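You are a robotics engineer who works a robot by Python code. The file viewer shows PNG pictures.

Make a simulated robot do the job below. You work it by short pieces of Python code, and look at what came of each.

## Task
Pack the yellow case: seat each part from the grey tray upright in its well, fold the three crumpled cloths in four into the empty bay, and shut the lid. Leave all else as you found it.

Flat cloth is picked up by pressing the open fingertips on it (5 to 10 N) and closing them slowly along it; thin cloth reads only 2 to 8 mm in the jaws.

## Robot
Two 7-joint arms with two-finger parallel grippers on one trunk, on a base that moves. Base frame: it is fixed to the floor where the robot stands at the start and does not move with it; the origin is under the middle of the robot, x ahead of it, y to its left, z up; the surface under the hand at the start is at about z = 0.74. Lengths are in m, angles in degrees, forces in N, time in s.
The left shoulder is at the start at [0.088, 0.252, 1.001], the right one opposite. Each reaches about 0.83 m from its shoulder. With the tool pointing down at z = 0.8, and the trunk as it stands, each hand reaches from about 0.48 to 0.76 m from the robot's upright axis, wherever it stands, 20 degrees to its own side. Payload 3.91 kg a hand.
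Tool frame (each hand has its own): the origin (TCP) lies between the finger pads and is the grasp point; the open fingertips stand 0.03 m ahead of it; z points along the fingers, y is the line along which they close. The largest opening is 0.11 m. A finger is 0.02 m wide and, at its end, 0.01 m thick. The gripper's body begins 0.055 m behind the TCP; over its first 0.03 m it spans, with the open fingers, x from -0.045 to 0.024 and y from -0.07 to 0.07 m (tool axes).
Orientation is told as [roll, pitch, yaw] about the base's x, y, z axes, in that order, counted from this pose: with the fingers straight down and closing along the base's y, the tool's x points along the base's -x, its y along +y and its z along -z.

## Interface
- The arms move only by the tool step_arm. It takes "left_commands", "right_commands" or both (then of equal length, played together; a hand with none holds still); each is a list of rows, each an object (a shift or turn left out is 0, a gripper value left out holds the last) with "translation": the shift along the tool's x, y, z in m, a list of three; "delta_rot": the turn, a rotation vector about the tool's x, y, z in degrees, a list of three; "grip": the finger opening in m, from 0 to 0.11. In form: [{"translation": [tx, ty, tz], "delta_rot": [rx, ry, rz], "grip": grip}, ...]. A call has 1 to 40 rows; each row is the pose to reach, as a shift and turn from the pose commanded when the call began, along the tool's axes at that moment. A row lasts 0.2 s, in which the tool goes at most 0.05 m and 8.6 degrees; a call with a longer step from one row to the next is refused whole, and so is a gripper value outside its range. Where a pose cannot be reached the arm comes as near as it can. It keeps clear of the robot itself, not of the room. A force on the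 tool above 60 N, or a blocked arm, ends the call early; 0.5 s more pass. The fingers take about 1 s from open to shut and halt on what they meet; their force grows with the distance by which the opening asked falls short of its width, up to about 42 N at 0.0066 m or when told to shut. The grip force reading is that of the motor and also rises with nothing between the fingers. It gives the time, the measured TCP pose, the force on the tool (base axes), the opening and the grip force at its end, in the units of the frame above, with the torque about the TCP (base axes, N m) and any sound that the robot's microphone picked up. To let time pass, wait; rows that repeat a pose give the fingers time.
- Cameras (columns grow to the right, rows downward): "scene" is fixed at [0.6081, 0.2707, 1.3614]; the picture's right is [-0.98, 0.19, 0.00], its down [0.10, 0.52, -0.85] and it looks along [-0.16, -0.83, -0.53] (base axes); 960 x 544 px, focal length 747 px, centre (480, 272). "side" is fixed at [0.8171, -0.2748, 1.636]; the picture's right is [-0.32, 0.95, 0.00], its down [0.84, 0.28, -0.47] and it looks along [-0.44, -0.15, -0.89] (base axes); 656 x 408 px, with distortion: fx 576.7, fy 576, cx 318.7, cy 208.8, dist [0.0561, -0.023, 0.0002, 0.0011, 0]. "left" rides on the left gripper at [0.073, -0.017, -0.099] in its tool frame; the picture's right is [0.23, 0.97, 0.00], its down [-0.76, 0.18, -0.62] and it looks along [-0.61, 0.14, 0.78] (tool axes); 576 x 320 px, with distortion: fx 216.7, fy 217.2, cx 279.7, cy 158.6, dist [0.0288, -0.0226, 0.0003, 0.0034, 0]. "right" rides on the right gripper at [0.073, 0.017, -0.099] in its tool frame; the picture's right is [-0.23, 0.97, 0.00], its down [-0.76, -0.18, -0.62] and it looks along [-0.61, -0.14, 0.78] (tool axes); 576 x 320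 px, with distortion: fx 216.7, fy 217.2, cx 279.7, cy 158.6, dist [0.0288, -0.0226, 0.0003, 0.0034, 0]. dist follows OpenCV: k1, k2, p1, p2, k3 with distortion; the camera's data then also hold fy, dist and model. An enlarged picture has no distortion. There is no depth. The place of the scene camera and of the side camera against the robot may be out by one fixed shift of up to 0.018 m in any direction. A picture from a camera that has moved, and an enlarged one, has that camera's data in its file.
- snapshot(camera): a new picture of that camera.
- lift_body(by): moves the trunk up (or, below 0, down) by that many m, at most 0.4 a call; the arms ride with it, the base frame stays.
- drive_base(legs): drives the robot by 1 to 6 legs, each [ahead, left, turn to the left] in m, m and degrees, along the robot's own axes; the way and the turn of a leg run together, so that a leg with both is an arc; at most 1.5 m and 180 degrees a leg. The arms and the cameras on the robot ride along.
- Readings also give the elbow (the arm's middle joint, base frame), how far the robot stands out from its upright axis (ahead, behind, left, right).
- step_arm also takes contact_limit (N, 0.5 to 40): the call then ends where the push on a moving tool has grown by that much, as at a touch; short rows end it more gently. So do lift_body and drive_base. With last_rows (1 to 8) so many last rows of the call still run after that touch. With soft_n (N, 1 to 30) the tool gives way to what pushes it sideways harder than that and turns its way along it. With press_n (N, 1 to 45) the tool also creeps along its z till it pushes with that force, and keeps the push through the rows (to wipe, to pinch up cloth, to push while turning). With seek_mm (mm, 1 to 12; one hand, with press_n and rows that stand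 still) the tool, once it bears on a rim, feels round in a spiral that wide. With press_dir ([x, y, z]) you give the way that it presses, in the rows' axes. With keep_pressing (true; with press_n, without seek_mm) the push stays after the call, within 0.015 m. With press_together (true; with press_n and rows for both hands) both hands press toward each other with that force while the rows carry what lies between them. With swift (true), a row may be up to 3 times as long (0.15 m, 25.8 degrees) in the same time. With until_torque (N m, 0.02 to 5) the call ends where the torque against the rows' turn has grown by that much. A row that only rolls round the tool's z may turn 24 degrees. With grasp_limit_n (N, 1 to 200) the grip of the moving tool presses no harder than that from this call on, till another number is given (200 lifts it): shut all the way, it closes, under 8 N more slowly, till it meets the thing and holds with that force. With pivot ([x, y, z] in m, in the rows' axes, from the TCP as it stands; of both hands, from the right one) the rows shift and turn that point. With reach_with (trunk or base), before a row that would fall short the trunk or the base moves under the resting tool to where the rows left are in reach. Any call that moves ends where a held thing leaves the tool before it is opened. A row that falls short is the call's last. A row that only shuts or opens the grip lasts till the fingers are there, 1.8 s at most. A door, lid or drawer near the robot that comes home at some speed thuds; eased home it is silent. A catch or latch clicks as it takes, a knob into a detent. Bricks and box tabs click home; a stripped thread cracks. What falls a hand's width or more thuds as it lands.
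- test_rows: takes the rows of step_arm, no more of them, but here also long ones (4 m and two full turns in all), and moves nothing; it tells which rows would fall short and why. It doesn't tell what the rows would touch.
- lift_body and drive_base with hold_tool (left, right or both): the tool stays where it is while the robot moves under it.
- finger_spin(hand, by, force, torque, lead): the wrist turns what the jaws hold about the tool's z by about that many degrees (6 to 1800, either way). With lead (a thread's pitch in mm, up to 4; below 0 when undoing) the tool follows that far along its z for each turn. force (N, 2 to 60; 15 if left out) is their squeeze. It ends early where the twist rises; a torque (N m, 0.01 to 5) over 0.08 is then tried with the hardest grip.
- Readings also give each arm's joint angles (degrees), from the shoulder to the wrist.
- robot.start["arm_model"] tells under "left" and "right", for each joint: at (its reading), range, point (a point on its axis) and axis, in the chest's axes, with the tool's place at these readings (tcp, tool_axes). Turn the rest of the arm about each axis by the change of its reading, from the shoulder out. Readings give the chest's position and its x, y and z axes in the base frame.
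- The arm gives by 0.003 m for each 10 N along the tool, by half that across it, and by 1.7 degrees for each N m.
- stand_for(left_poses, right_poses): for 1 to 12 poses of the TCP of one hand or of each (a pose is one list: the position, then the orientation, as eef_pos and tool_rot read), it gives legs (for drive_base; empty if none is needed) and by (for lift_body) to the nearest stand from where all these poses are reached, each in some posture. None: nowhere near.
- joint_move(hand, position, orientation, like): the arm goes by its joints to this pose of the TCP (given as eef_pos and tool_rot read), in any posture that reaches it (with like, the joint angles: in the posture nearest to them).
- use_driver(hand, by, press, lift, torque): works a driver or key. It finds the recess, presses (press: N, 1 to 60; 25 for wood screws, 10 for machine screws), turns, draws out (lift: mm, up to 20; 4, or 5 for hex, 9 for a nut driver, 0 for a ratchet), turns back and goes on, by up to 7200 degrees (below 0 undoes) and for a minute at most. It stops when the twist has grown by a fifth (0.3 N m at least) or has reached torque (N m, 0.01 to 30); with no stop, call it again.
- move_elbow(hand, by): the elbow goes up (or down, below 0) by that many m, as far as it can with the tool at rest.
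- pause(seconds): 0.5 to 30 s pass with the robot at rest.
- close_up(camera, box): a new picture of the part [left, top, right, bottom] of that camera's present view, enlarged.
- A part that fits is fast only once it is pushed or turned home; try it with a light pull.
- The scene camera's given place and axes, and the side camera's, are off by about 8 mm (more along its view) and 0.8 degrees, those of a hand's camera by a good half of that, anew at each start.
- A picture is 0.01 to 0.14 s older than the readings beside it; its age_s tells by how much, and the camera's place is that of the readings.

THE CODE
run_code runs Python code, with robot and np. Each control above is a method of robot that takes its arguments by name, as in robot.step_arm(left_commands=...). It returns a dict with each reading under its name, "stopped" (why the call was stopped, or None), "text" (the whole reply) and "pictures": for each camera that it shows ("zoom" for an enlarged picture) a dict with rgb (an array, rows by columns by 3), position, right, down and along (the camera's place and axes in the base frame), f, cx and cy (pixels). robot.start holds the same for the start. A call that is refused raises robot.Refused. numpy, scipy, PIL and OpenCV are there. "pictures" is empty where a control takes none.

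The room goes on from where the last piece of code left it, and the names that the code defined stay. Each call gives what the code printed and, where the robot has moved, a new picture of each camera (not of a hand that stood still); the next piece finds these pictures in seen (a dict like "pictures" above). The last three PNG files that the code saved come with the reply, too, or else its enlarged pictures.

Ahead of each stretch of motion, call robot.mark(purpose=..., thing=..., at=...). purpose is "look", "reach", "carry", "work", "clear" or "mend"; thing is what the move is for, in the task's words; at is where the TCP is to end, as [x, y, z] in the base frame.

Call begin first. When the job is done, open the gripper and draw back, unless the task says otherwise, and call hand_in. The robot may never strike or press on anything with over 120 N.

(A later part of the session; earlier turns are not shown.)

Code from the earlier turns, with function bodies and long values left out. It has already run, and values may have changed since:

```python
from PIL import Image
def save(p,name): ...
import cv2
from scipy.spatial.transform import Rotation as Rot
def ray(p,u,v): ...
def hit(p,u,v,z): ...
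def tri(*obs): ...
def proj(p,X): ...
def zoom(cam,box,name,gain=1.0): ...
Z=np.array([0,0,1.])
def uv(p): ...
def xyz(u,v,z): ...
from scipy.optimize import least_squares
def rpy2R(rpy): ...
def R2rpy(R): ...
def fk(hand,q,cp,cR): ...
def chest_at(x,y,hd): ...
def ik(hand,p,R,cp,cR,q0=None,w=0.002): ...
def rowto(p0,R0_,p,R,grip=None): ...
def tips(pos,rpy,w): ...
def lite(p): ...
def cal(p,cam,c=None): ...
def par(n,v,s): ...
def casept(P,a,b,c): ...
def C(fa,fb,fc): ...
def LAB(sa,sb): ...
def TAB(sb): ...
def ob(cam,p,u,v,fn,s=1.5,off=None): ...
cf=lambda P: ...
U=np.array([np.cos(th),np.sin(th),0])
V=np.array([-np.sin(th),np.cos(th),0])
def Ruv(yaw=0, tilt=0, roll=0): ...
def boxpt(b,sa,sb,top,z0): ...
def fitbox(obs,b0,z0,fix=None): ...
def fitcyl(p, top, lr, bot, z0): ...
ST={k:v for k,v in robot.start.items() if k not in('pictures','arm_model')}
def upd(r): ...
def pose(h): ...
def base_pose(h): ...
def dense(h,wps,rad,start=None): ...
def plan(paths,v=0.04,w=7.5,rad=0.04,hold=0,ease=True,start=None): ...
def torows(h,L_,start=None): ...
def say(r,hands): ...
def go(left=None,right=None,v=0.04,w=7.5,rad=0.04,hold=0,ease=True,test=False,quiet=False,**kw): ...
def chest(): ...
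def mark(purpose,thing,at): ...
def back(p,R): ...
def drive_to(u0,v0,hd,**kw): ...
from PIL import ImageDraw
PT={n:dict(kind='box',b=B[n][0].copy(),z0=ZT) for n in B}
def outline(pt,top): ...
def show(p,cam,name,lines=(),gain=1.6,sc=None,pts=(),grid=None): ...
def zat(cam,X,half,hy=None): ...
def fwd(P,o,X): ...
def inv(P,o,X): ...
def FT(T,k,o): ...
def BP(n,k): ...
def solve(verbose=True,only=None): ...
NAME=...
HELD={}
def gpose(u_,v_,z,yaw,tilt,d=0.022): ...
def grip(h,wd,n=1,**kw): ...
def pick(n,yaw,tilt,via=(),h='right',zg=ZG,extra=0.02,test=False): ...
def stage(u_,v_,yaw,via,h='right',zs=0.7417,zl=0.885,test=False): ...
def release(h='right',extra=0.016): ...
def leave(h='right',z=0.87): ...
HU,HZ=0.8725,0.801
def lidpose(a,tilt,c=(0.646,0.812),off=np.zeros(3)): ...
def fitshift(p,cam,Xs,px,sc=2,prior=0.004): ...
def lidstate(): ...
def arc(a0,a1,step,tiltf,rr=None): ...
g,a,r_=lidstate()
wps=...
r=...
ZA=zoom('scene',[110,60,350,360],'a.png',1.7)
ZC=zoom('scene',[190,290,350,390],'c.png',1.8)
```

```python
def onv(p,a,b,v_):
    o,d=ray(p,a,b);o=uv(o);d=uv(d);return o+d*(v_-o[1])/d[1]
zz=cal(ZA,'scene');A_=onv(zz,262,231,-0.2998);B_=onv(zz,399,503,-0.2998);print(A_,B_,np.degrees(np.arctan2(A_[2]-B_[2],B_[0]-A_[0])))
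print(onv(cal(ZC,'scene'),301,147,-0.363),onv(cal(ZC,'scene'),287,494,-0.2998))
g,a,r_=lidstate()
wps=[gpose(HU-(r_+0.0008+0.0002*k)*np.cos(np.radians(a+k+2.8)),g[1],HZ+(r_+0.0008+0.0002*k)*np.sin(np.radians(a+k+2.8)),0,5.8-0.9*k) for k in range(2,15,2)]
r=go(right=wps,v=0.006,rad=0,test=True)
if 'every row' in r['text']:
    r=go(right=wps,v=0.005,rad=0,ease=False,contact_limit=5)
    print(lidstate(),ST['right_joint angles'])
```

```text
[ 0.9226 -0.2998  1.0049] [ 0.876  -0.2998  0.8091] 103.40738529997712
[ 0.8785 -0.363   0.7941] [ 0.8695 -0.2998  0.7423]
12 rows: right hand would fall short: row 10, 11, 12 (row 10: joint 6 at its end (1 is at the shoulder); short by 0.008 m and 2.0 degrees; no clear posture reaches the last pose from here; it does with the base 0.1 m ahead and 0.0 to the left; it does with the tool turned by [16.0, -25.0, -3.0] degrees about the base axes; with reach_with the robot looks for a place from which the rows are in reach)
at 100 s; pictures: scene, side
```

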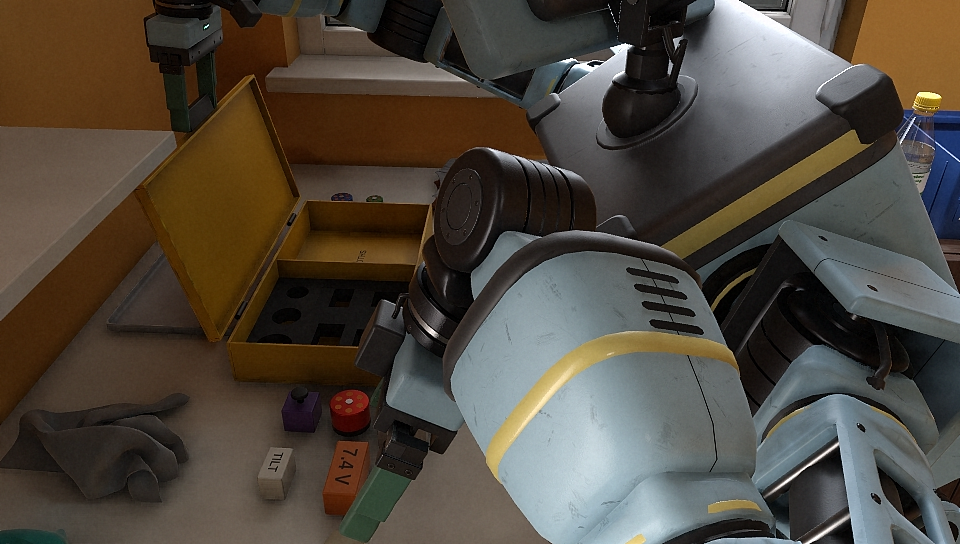

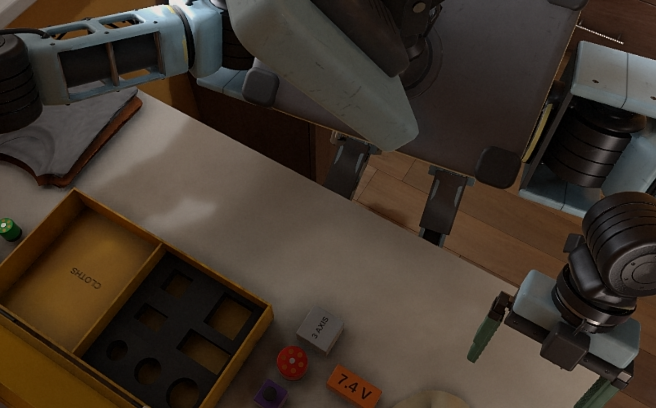

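```python
wps=[gpose(HU-(r_+0.0008+0.00028*k)*np.cos(np.radians(a+k+2.8)),g[1],HZ+(r_+0.0008+0.00028*k)*np.sin(np.radians(a+k+2.8)),0,5.8-0.4*k) for k in range(2,15,2)]
r=go(right=wps,v=0.006,rad=0,test=True)
if 'every row' in r['text']:
    r=go(right=wps,v=0.005,rad=0,ease=False,contact_limit=5)
    print(lidstate(),ST['right_joint angles'])
    zz=zoom('scene',[110,60,350,360],'a.png',1.7)
```

```text
12 rows: every row is in reach
t=101.5 STOPPED: stopped in row 5 (right hand): the force on the tool changed by as much as was asked; the commanded pose now lies on the row's line, as far along as the tool got | right uvz=[ 0.9482 -0.4925  1.0433] rpy=[-0.1 -3.9  0.2] F=[-3.5  1.4  1.4] w=0.0806 gf=12.2 el=[ 0.69 -0.63  1.11] | 
   > right joints allow a turn about the tool's z of: [140.0, -200.0] / stopped in row 5 (right hand): the force on the tool changed by as much as was asked; the commanded pose now lies on the row's line, as far along as the tool got
(array([ 0.9497, -0.4925,  1.0214]), np.float64(106.50087489507125), np.float64(0.2334731250957281)) [144.1, 31.8, -82.5, 56.3, 91.8, -110.1, 33.4]
at 102 s; pictures: scene, right, side, a.png
```

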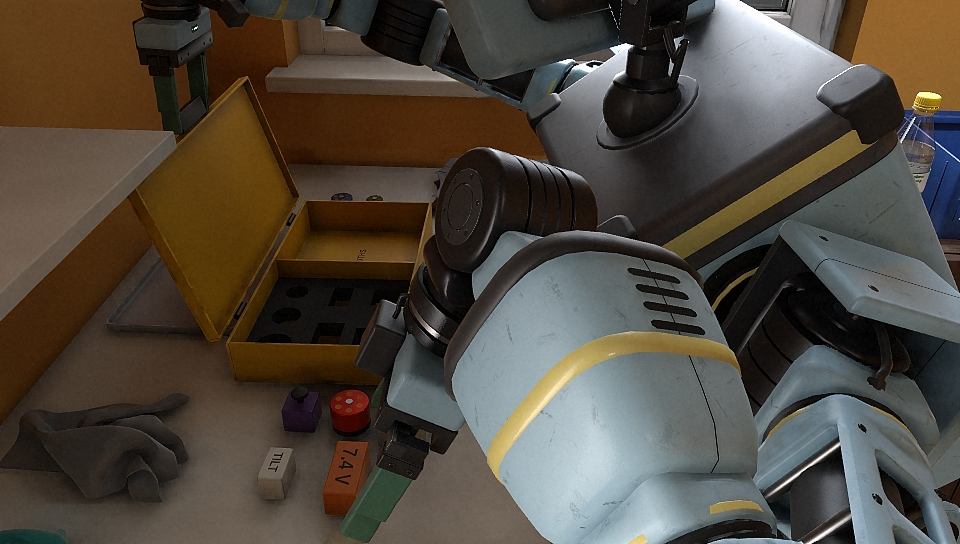

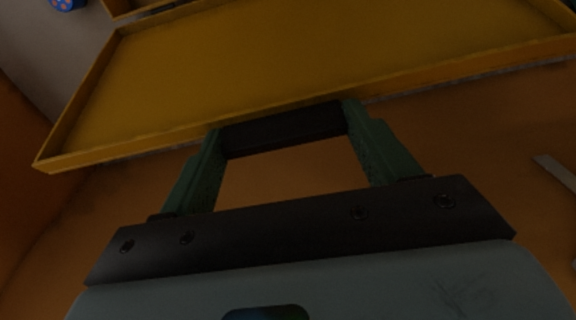

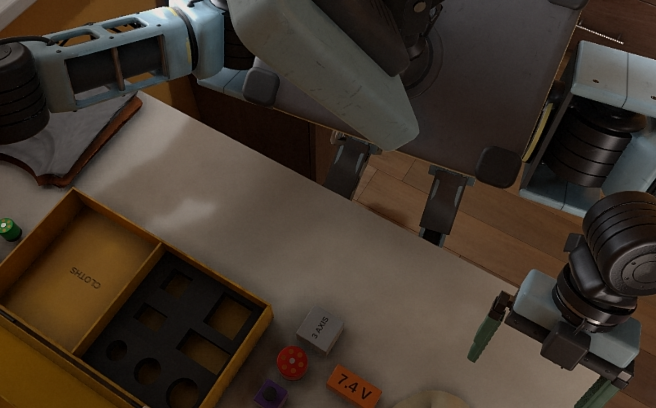

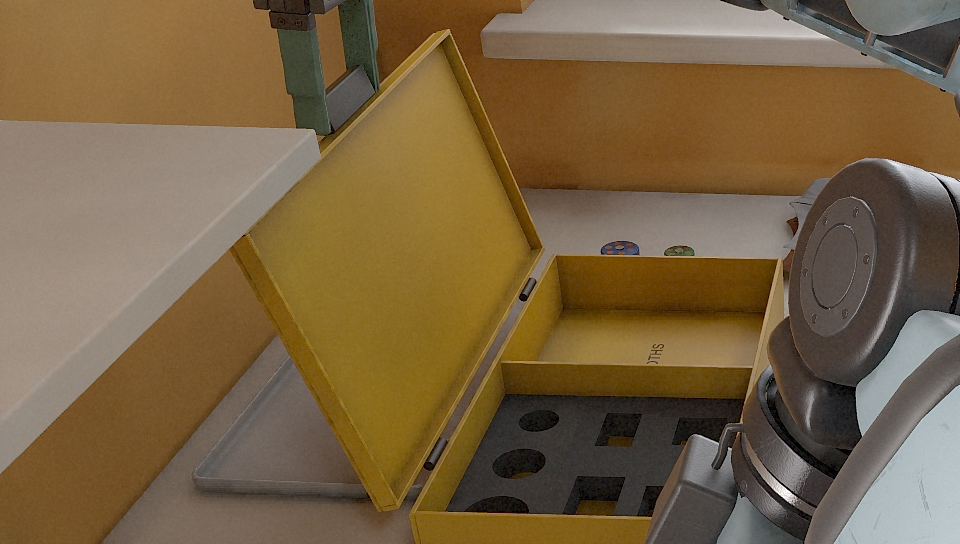

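```python
p,R=pose('right')
mark('clear','lid of the yellow case',p+Z*0.03-U*0.02)
p1=p-U*0.006+Z*0.002
r=go(right=[(p1,R)],v=0.004,ease=False,quiet=True)
LIDOPEN=pose('right')
r=grip('right',0.096)
r=go(right=[(p1+Z*0.03-U*0.012,Ruv(0,9))],v=0.02,ease=False)
ZW1=zoom('side',[70,235,280,408],'a.png',2.2)
ZW2=zoom('scene',[220,255,400,360],'b.png',2.2)
ZW3=zoom('side',[0,175,290,408],'c.png',1.6)
```

```text
t=103.7 right uvz=[ 0.9298 -0.4921  1.0757] rpy=[-0.3 -8.9 -0.2] F=[-0.2 -0.1 -0.4] w=0.0965 gf=0.0 el=[ 0.68 -0.65  1.12] | 
   > right joints allow a turn about the tool's z of: [130.0, -210.0]
at 104 s; pictures: scene, right, side, a.png, b.png, c.png
```

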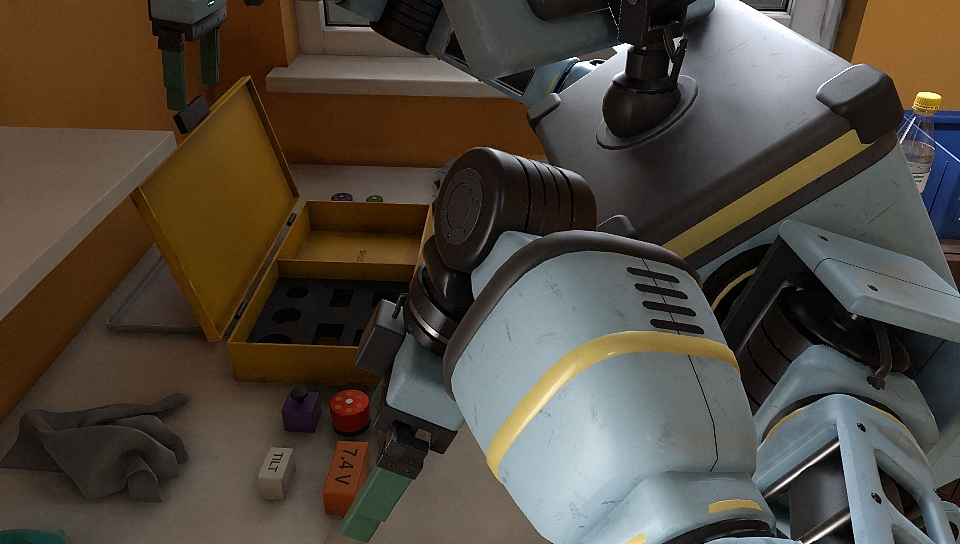

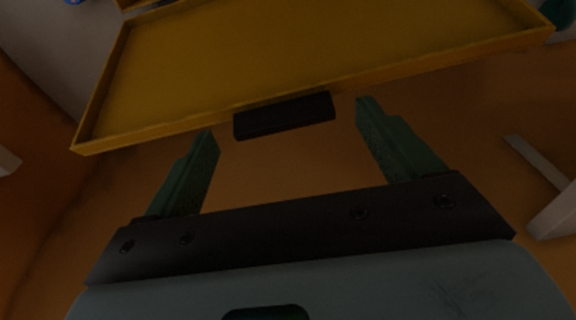

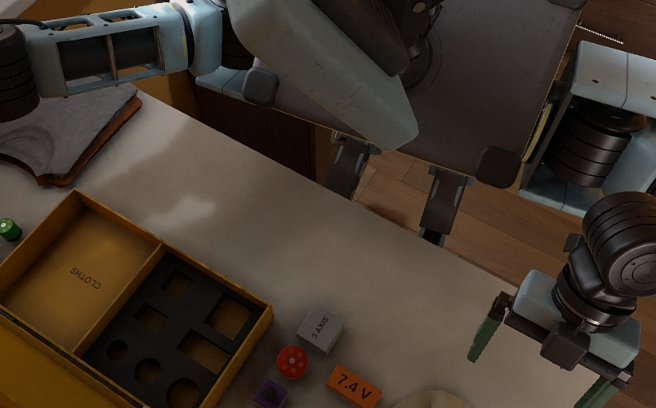

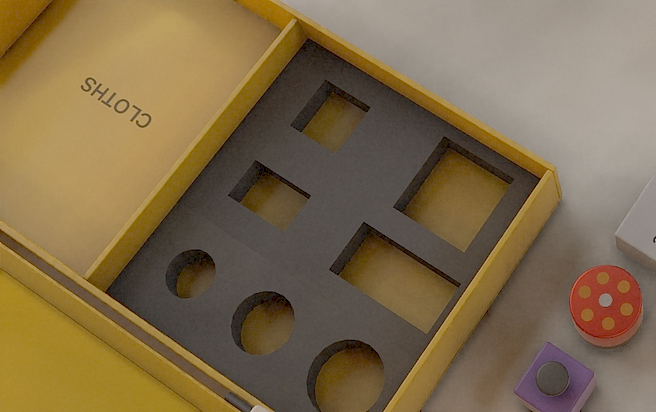

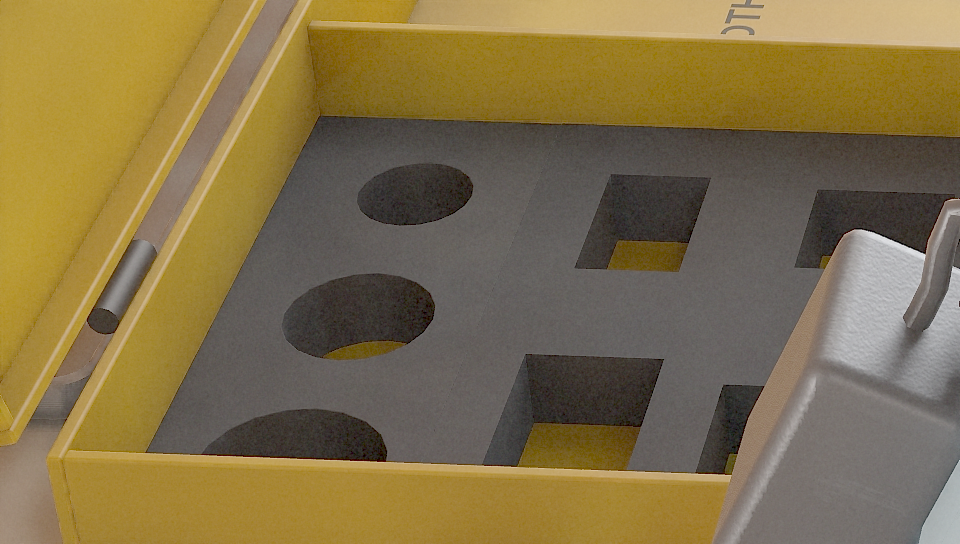

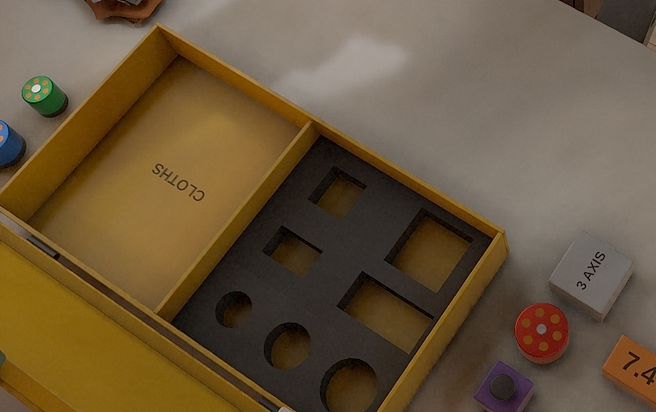

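```python
w1=cal(ZW1,'side');w2=cal(ZW2,'scene')
for nm,a,b in [('white rb',(256,160),(710,177)),('white ff',(228,195),(611,174)),('white lf',(284,232),(575,268)),('white lb',(311,197),(680,272)),('orange',(363,222),(663,359)),('orange2',(330,269),(527,354)),('purple',(291,124),(818,190)),('floor',(244,205),(617,240))]:
    X,e=tri((w1,*a),(w2,*b));print(nm,uv(X),e)
def rect(p,cam,z,u0,u1,v0,v1,res=0.0004,gain=2.0,name=None,step=0.01,lines=(),grid=True):
    # top view as the robot sees it: u up, v to the left
    us=np.arange(u1,u0,-res);vs=np.arange(v1,v0,-res);VV,UU=np.meshgrid(vs,us)
    X=UU[...,None]*U+VV[...,None]*V+z*Z
    q=proj(cal(p,cam),X.reshape(-1,3)).reshape(*UU.shape,2).astype(np.float32)
    im=cv2.remap(np.asarray(p['rgb']).astype(np.uint8),q[...,0],q[...,1],cv2.INTER_CUBIC)
    if name:
        I=Image.fromarray((255*(im/255.)**(1/gain)).astype(np.uint8));d=ImageDraw.Draw(I)
        for a in np.arange(np.ceil(u0/step)*step,u1,step):
            y=(u1-a)/res;d.line([(0,y),(8,y)],fill=(255,255,255));d.text((10,y-5),'%.2f'%a,fill=(255,255,255))
            if grid:
              for b in np.arange(np.ceil(v0/step)*step,v1,step): x=(v1-b)/res;d.point([(x,y),(x+1,y),(x,y+1),(x-1,y),(x,y-1)],fill=(0,255,255))
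        for b in np.arange(np.ceil(v0/step)*step,v1,step):
            x=(v1-b)/res;d.line([(x,0),(x,8)],fill=(255,255,255));d.text((x-12,10),'%.2f'%b,fill=(255,255,255))
        for L_ in lines:
            d.line([((v1-x@V)/res,(u1-x@U)/res) for x in L_],fill=(255,0,255))
        I.save(name)
    return im
ZW4=robot.close_up(camera='side',box=[130,255,280,350])['pictures']['zoom']
ZW5=robot.close_up(camera='side',box=[85,310,235,408])['pictures']['zoom']
rect(ZW1,'side',0.768,0.65,0.88,-0.53,-0.29,res=0.00025,name='a.png',step=0.02)
show(ZW4,'side','b.png',gain=2.2);show(ZW5,'side','c.png',gain=2.2)
```

```text
white rb [ 0.7507 -0.475   0.769 ] [0.0003, 0.0003]
white ff [ 0.7781 -0.4755  0.7685] [0.0003, 0.0003]
white lf [ 0.7781 -0.4299  0.7685] [0.0001, 0.0001]
white lb [ 0.7507 -0.4301  0.768 ] [0.0004, 0.0004]
orange [ 0.7469 -0.3915  0.768 ] [0.0002, 0.0002]
orange2 [ 0.7816 -0.3905  0.7689] [0.0002, 0.0002]
purple [ 0.7199 -0.4712  0.7687] [0.0007, 0.0007]
floor [ 0.7765 -0.47    0.7507] [0.0007, 0.0007]
at 104 s; pictures: a.png, b.png, c.png
```

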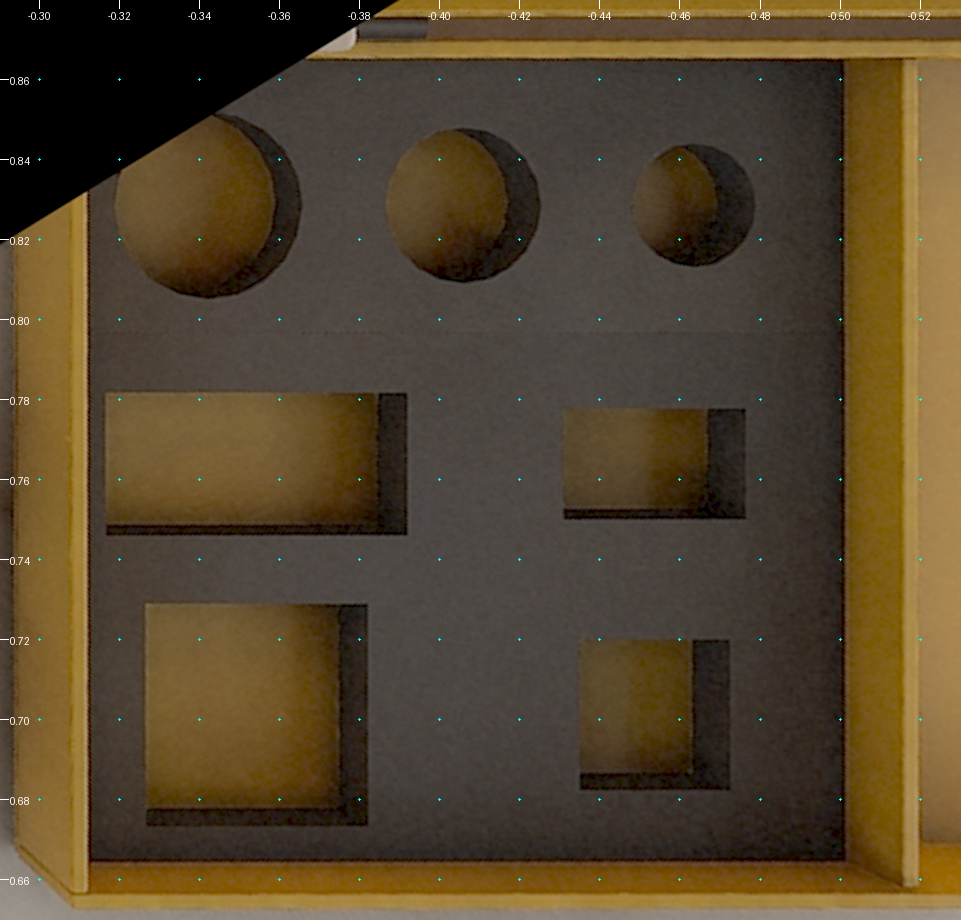

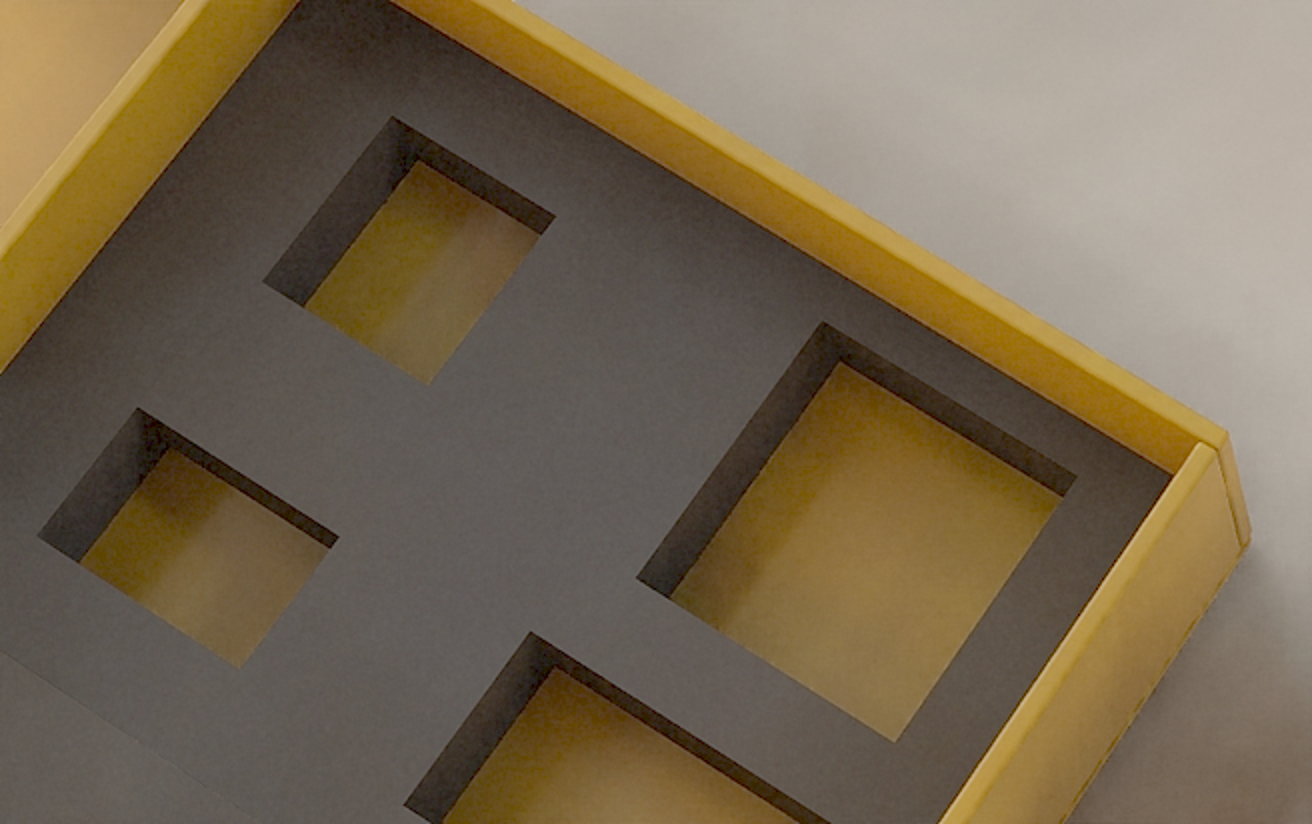

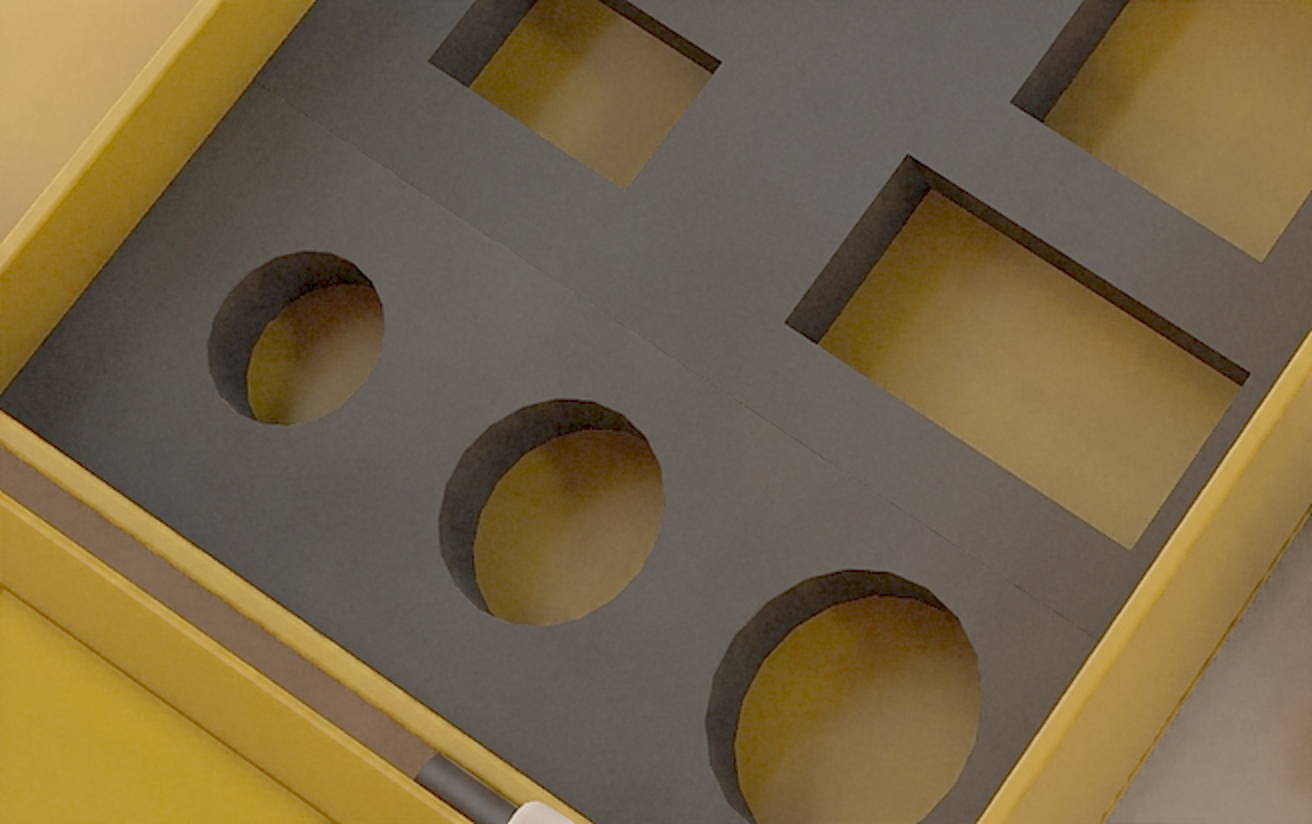

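```python
ZF=0.7685
WELL=dict(red=(0.829,-0.3421,0.0463,0.0463),blue=(0.8286,-0.4058,0.0385,0.0385),green=(0.8286,-0.4634,0.0305,0.0305),orange=(0.764,-0.3541,0.0355,0.0753),white=(0.764,-0.4535,0.0277,0.0454),grey=(0.7013,-0.3541,0.0554,0.0554),purple=(0.7013,-0.4536,0.0375,0.0376))
def rim(n,z=ZF):
    w=WELL[n];return outline(dict(kind=PT[n]['kind'],b=np.array([w[0],w[1],0,w[2],w[3],0]),z0=z),0)
w3=cal(ZW3,'side')
print('green',uv(hit(w3,37,89,0.775)),PT['green']['b'],'red',uv(hit(w3,541,329,0.775)),PT['red']['b'])
print('grey',uv(hit(w3,591,273,0.772)),PT['grey']['b'],'purple',uv(hit(w3,501,387,0.788)),PT['purple']['b'])
ZA=robot.close_up(camera='scene',box=[240,370,400,530])['pictures']['zoom']
show(ZA,'scene','a.png',[outline(PT[n],1) for n in PT])
PT['green']['b'][:2]=(PT['green']['b'][:2]+uv(hit(w3,37,89,0.775))[:2])/2
for n in PT: PT[n]['z0']=0.7417
via=[(xyz(0.86,-0.52,1.06),Ruv(0,7)),(xyz(0.80,-0.70,0.92),Ruv(0,0))]
pick('blue',0,0,via,zg=0.769,test=True);
```

```text
green [ 0.7674 -0.7503  0.775 ] [ 0.7683 -0.75    0.      0.029   0.029   0.0324] red [ 0.7095 -0.2336  0.775 ] [ 0.7097 -0.2353  0.      0.045   0.045   0.032 ]
grey [ 0.6473 -0.2235  0.772 ] [ 0.6453 -0.2274  0.0833  0.0532  0.0529  0.0302] purple [ 0.7665 -0.2337  0.788 ] [ 0.7651 -0.2354 -0.0237  0.0347  0.0343  0.0303]
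13 rows: every row is in reach
at 104 s; pictures: scene, side, a.png
```

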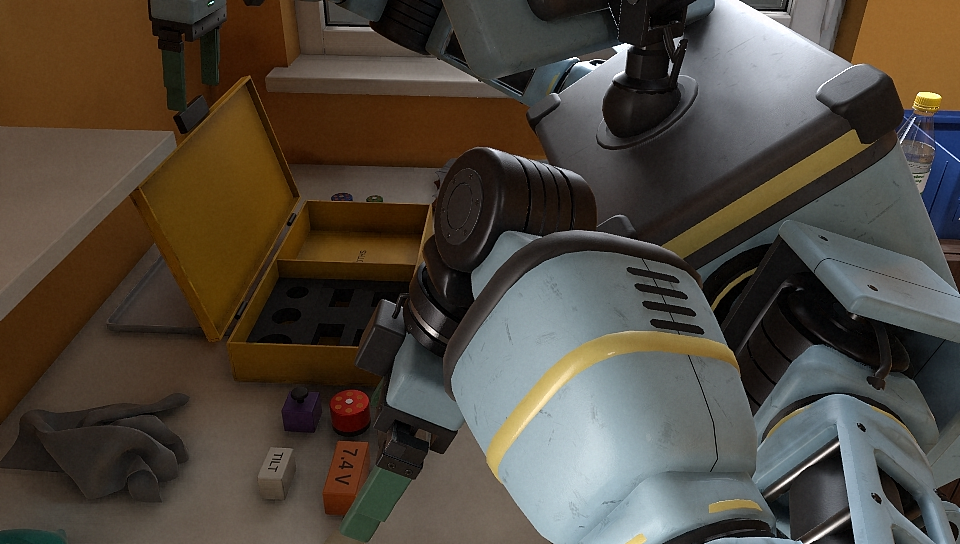

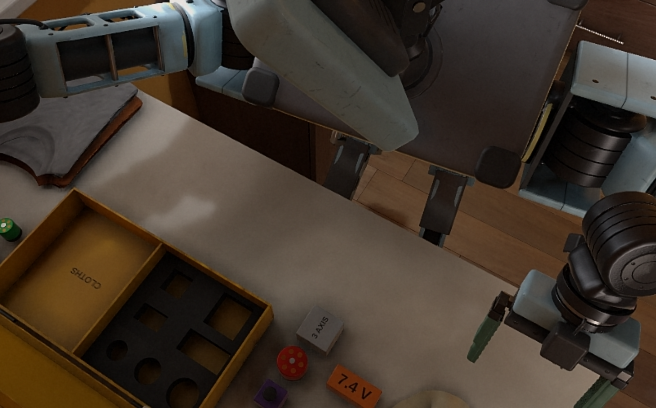

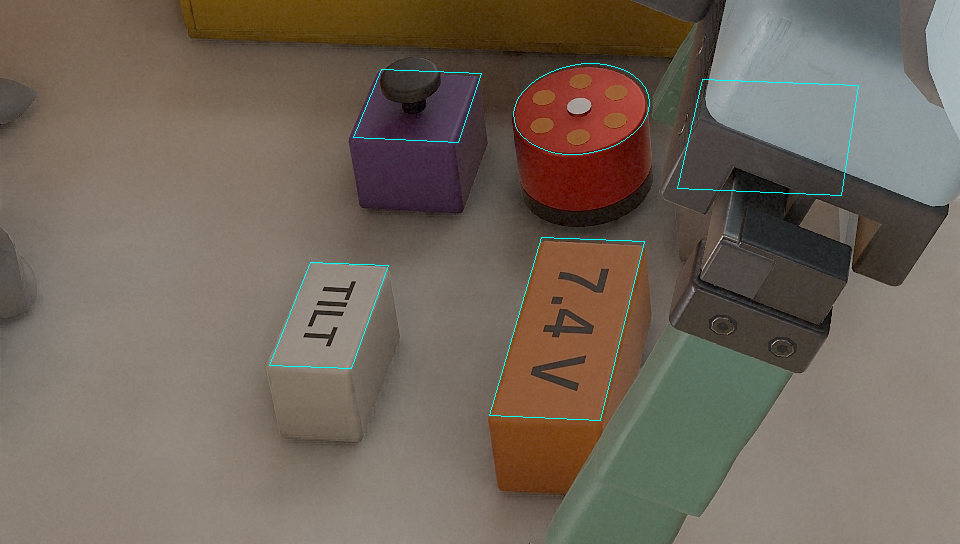

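```python
def over(n,yaw,via=(),gap=0.005,h='right',zl=0.862,test=False,corr=(0,0)):
    H=HELD[h];p0,Rc=pose(h);w=WELL[n];p,R=gpose(w[0]+corr[0],w[1]+corr[1],ZF+gap+H['dz'],yaw,H['tilt'])
    up=p0.copy();up[2]=zl;ab=p.copy();ab[2]=zl
    Rm=lambda f:Ruv(H['yaw']+f*(yaw-H['yaw']),H['tilt'])
    wps=[(up,Rc)]+[(xyz(a,b,zl),Rm((i+1)/(len(via)+1))) for i,(a,b) in enumerate(via)]+[(ab,R),(p+Z*0.012,R),(p,R)]
    if test: return go(**{h:wps},test=True)
    mark('carry',NAME[n],p-Z*(gap+0.017))
    return go(**{h:wps},v=[0.035]+[0.04]*(len(wps)-3)+[0.025,0.01],rad=0.022)
def held_outline(n,top,h='right',off=(0,0,0),yaw=0):
    H=HELD[h];p,R=pose(h);g=uv(p+0.022*R[:,2])+off;b=PT[n]['b'].copy();b[:2]=g[:2];b[2]=yaw
    return outline(dict(kind=PT[n]['kind'],b=b,z0=g[2]-H['dz']),top)
def look_well(n,half=55):
    global ZH,ZSC
    ls=[rim(n),held_outline(n,0),held_outline(n,1)]
    ZH=zat('right',np.vstack(ls),half,48);ZSC=zat('scene',np.vstack(ls),80)
    show(ZH,'right','a.png',gain=2.4);show(ZH,'right','b.png',[rim(k) for k in WELL]+ls[1:],gain=2.4);show(ZSC,'scene','c.png',[rim(k) for k in WELL]+ls[1:],gain=2.2)
ok=pick('blue',0,0,via,zg=0.769,extra=0.016);print(ok)
if ok:
    r=over('blue',0,[(0.815,-0.58)])
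    look_well('blue')
```

```text
t=108.0 right uvz=[ 0.8251 -0.7498  0.7899] rpy=[0.1 0.  0.2] F=[-0.2 -0.1 -0.3] w=0.0365 gf=15.5 el=[ 0.53 -0.82  1.  ] | 
   > right joints allow a turn about the tool's z of: [150.0, -190.0]
True
t=111.1 right uvz=[ 0.8301 -0.4058  0.8229] rpy=[-0.1  0.3  0. ] F=[-0.2 -0.  -1.2] w=0.0361 gf=15.3 el=[ 0.68 -0.68  1.01] | 
   > right joints allow a turn about the tool's z of: [100.0, -230.0]
at 111 s; pictures: scene, right, side, a.png, b.png, c.png
```

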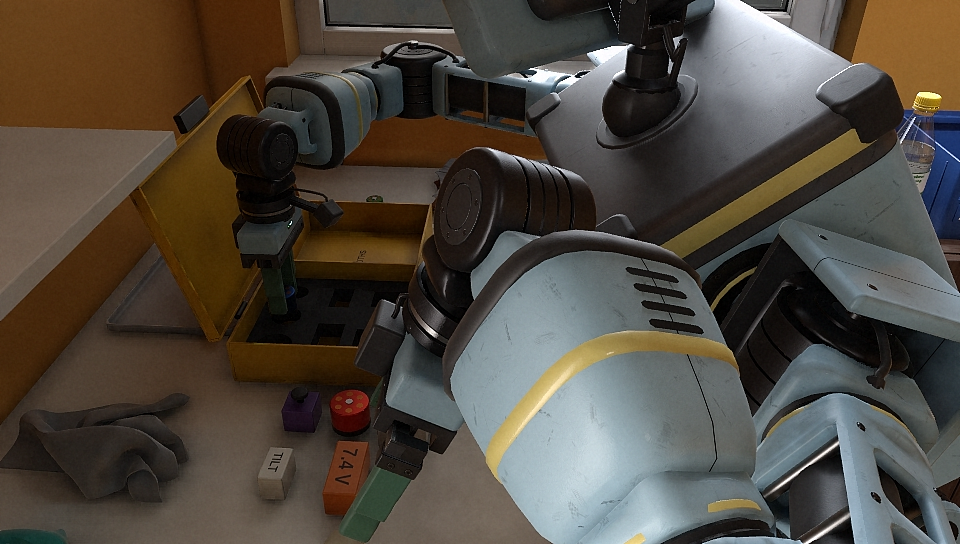

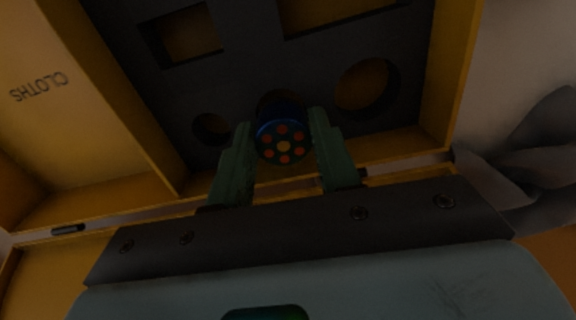

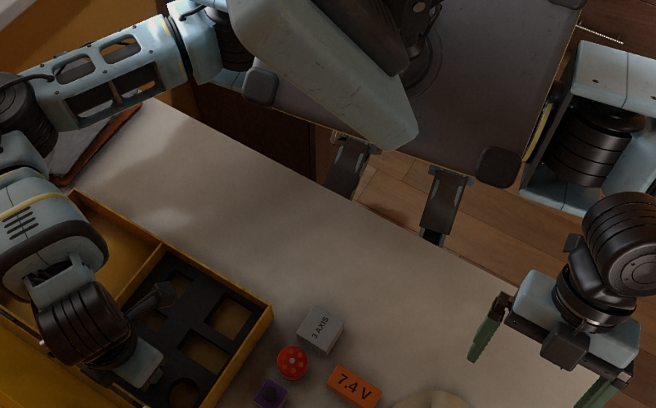

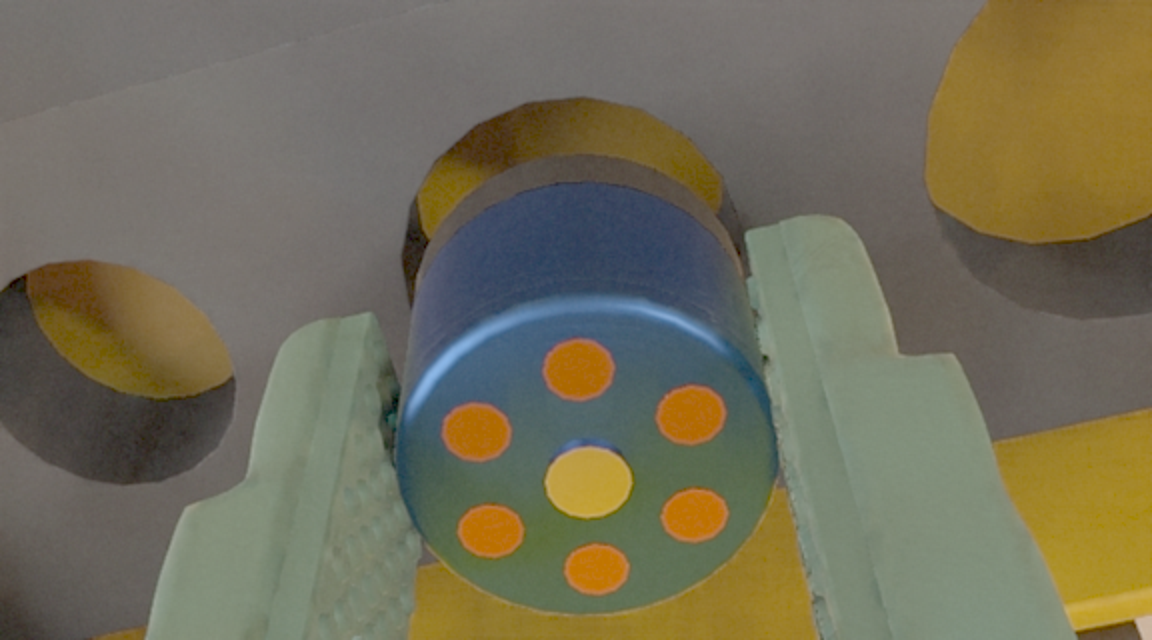

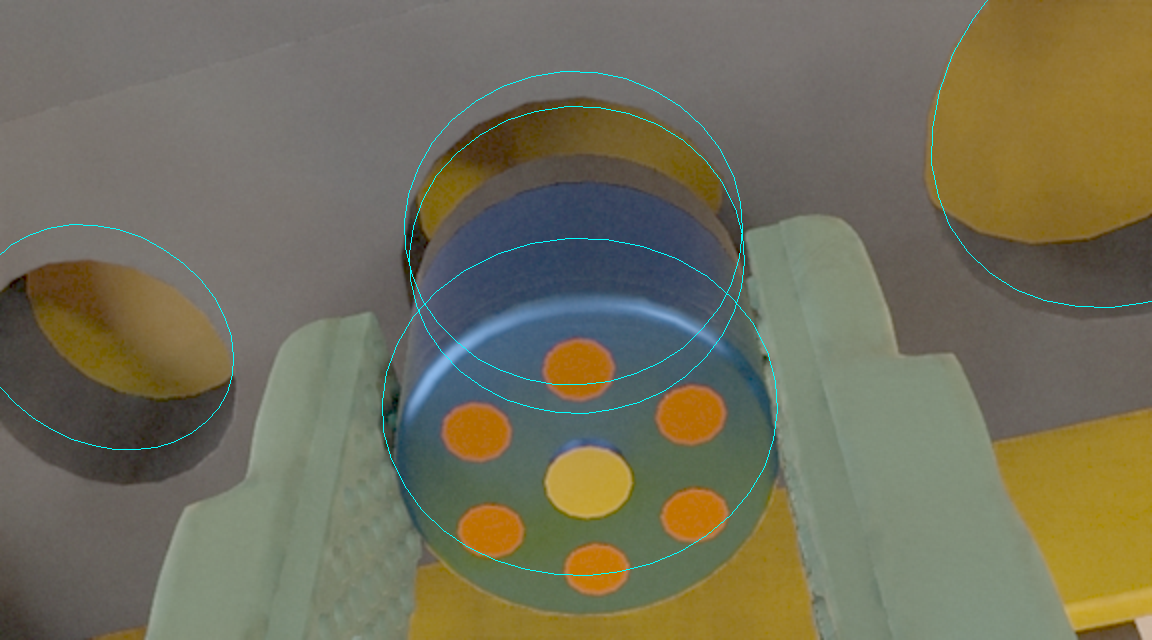

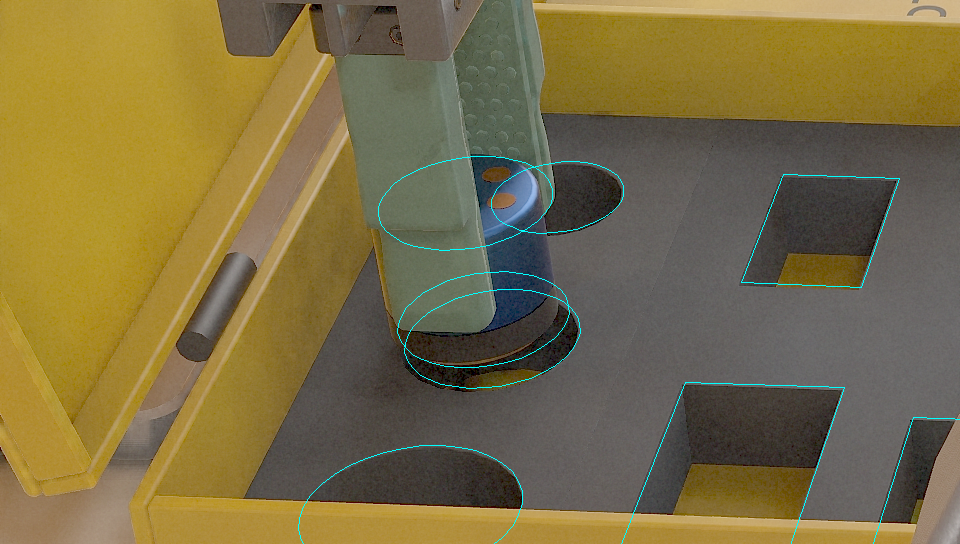

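```python
def densify(L_,k=40):
    L_=np.array(L_);t=np.linspace(0,len(L_)-1,(len(L_)-1)*k+1);return np.stack([np.interp(t,np.arange(len(L_)),L_[:,j]) for j in range(3)],1)
def cdist(pc,curve,px):
    q=proj(pc,curve);out=[]
    for x in px:
        i=np.argmin(((q[:-1]-x)**2).sum(1));t=q[i+1]-q[i];t/=np.linalg.norm(t)+1e-12;out.append((x-q[i])@[-t[1],t[0]])
    return np.array(out)
def align(n,hr,hp,sp=(),sr=(),yaw=0,hs=2,htop=(),stop=()):
    # hr/hp: rim and part's lower edge in the hand zoom; sr/sp: the same in the scene zoom
    hc=cal(ZH,'right');sc_=cal(ZSC,'scene');Rm=densify(rim(n),12 if PT[n]['kind']=='cyl' else 100);Pb=densify(held_outline(n,0,yaw=yaw),12 if PT[n]['kind']=='cyl' else 100)
    Pt=Pb+Z*PT[n]['b'][5];cen=Pb.mean(0);f2=lambda a:(np.array(a,float).reshape(-1,2)+.5)/hs-.5
    def f(x):
        dh=xyz(*x[:3]);dp=xyz(*x[3:6]);ds=xyz(x[6],x[7],0);Rz=Rot.from_euler('z',x[8],degrees=True)
        PB=Rz.apply(Pb-cen)+cen+dp;PTp=PB+Z*PT[n]['b'][5]
        return np.r_[cdist(hc,Rm+dh,f2(hr)),cdist(hc,PB+dh,f2(hp)),cdist(hc,PTp+dh,f2(htop)),cdist(sc_,PB+ds,np.array(sp,float).reshape(-1,2))/1.5,cdist(sc_,PTp+ds,np.array(stop,float).reshape(-1,2))/1.5,cdist(sc_,Rm+ds,np.array(sr,float).reshape(-1,2))/1.5,
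          x[:2]/.005,x[2]/.002,x[3:5]/.005,x[5]/.0015,x[6:8]/.0003,x[8]/(0.01 if PT[n]['kind']=='cyl' else 1.5)]
    s=least_squares(f,np.zeros(9),x_scale=[.001]*8+[1]);x=s.x
    c=uv(cen)+x[3:6];err=c[:2]-WELL[n][:2]
    print('cam shift',x[:3],'part shift',x[3:6],'yaw',round(x[8],2),'max res',np.abs(s.fun).max().round(2),'| part minus well',err,'gap',round(c[2]-ZF,4))
    return err,c[2]-ZF,x[8]
err,gap,dy=align('blue',[(402,260),(416,193),(477,124),(585,96),(683,137),(740,225)],[(432,240),(480,188),(585,154),(680,184),(725,232)],[(393,335),(455,364),(530,346),(559,312)],[(470,391),(580,328)])
```

```text
cam shift [ 0.0021 -0.0007  0.0015] part shift [0.002  0.0001 0.0012] yaw 0.0 max res 1.56 | part minus well [0.0035 0.0001] gap 0.0063
at 111 s; pictures: none, as the robot has not moved
```

```python
def insert(n,err,gap,dyaw=0,h='right',lim=3):
    H=HELD[h];p,R=pose(h);R2=Rot.from_euler('z',-dyaw,degrees=True).as_matrix()@R
    p1=p-xyz(err[0],err[1],max(0,gap-0.003));pe=p1.copy();pe[2]=p[2]-gap-0.026
    mark('carry',NAME[n],pe+Z*0.007)
    r=go(**{h:[(p1,R2),(pe,R2)]},v=[0.003,0.004],rad=0.001,ease=False,contact_limit=lim)
    d=p[2]-pose(h)[0][2]-gap;print('depth in well',round(d,4),'aim',uv(p1)[:2]);return d
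d=insert('blue',err,gap)
look_well('blue')
```

```text
t=113.2 STOPPED: stopped in row 8 (right hand): the force on the tool changed by as much as was asked; the commanded pose now lies on the row's line, as far along as the tool got | right uvz=[ 0.8269 -0.4059  0.8023] rpy=[-0.1  0.2  0.2] F=[ 0.2 -0.1  0.1] w=0.0361 gf=15.4 el=[ 0.68 -0.68  1.  ] | 
   > right joints allow a turn about the tool's z of: [100.0, -240.0] / stopped in row 8 (right hand): the force on the tool changed by as much as was asked; the commanded pose now lies on the row's line, as far along as the tool got
depth in well 0.0143 aim [ 0.8266 -0.4059]
at 113 s; pictures: scene, right, side, a.png, b.png, c.png
```

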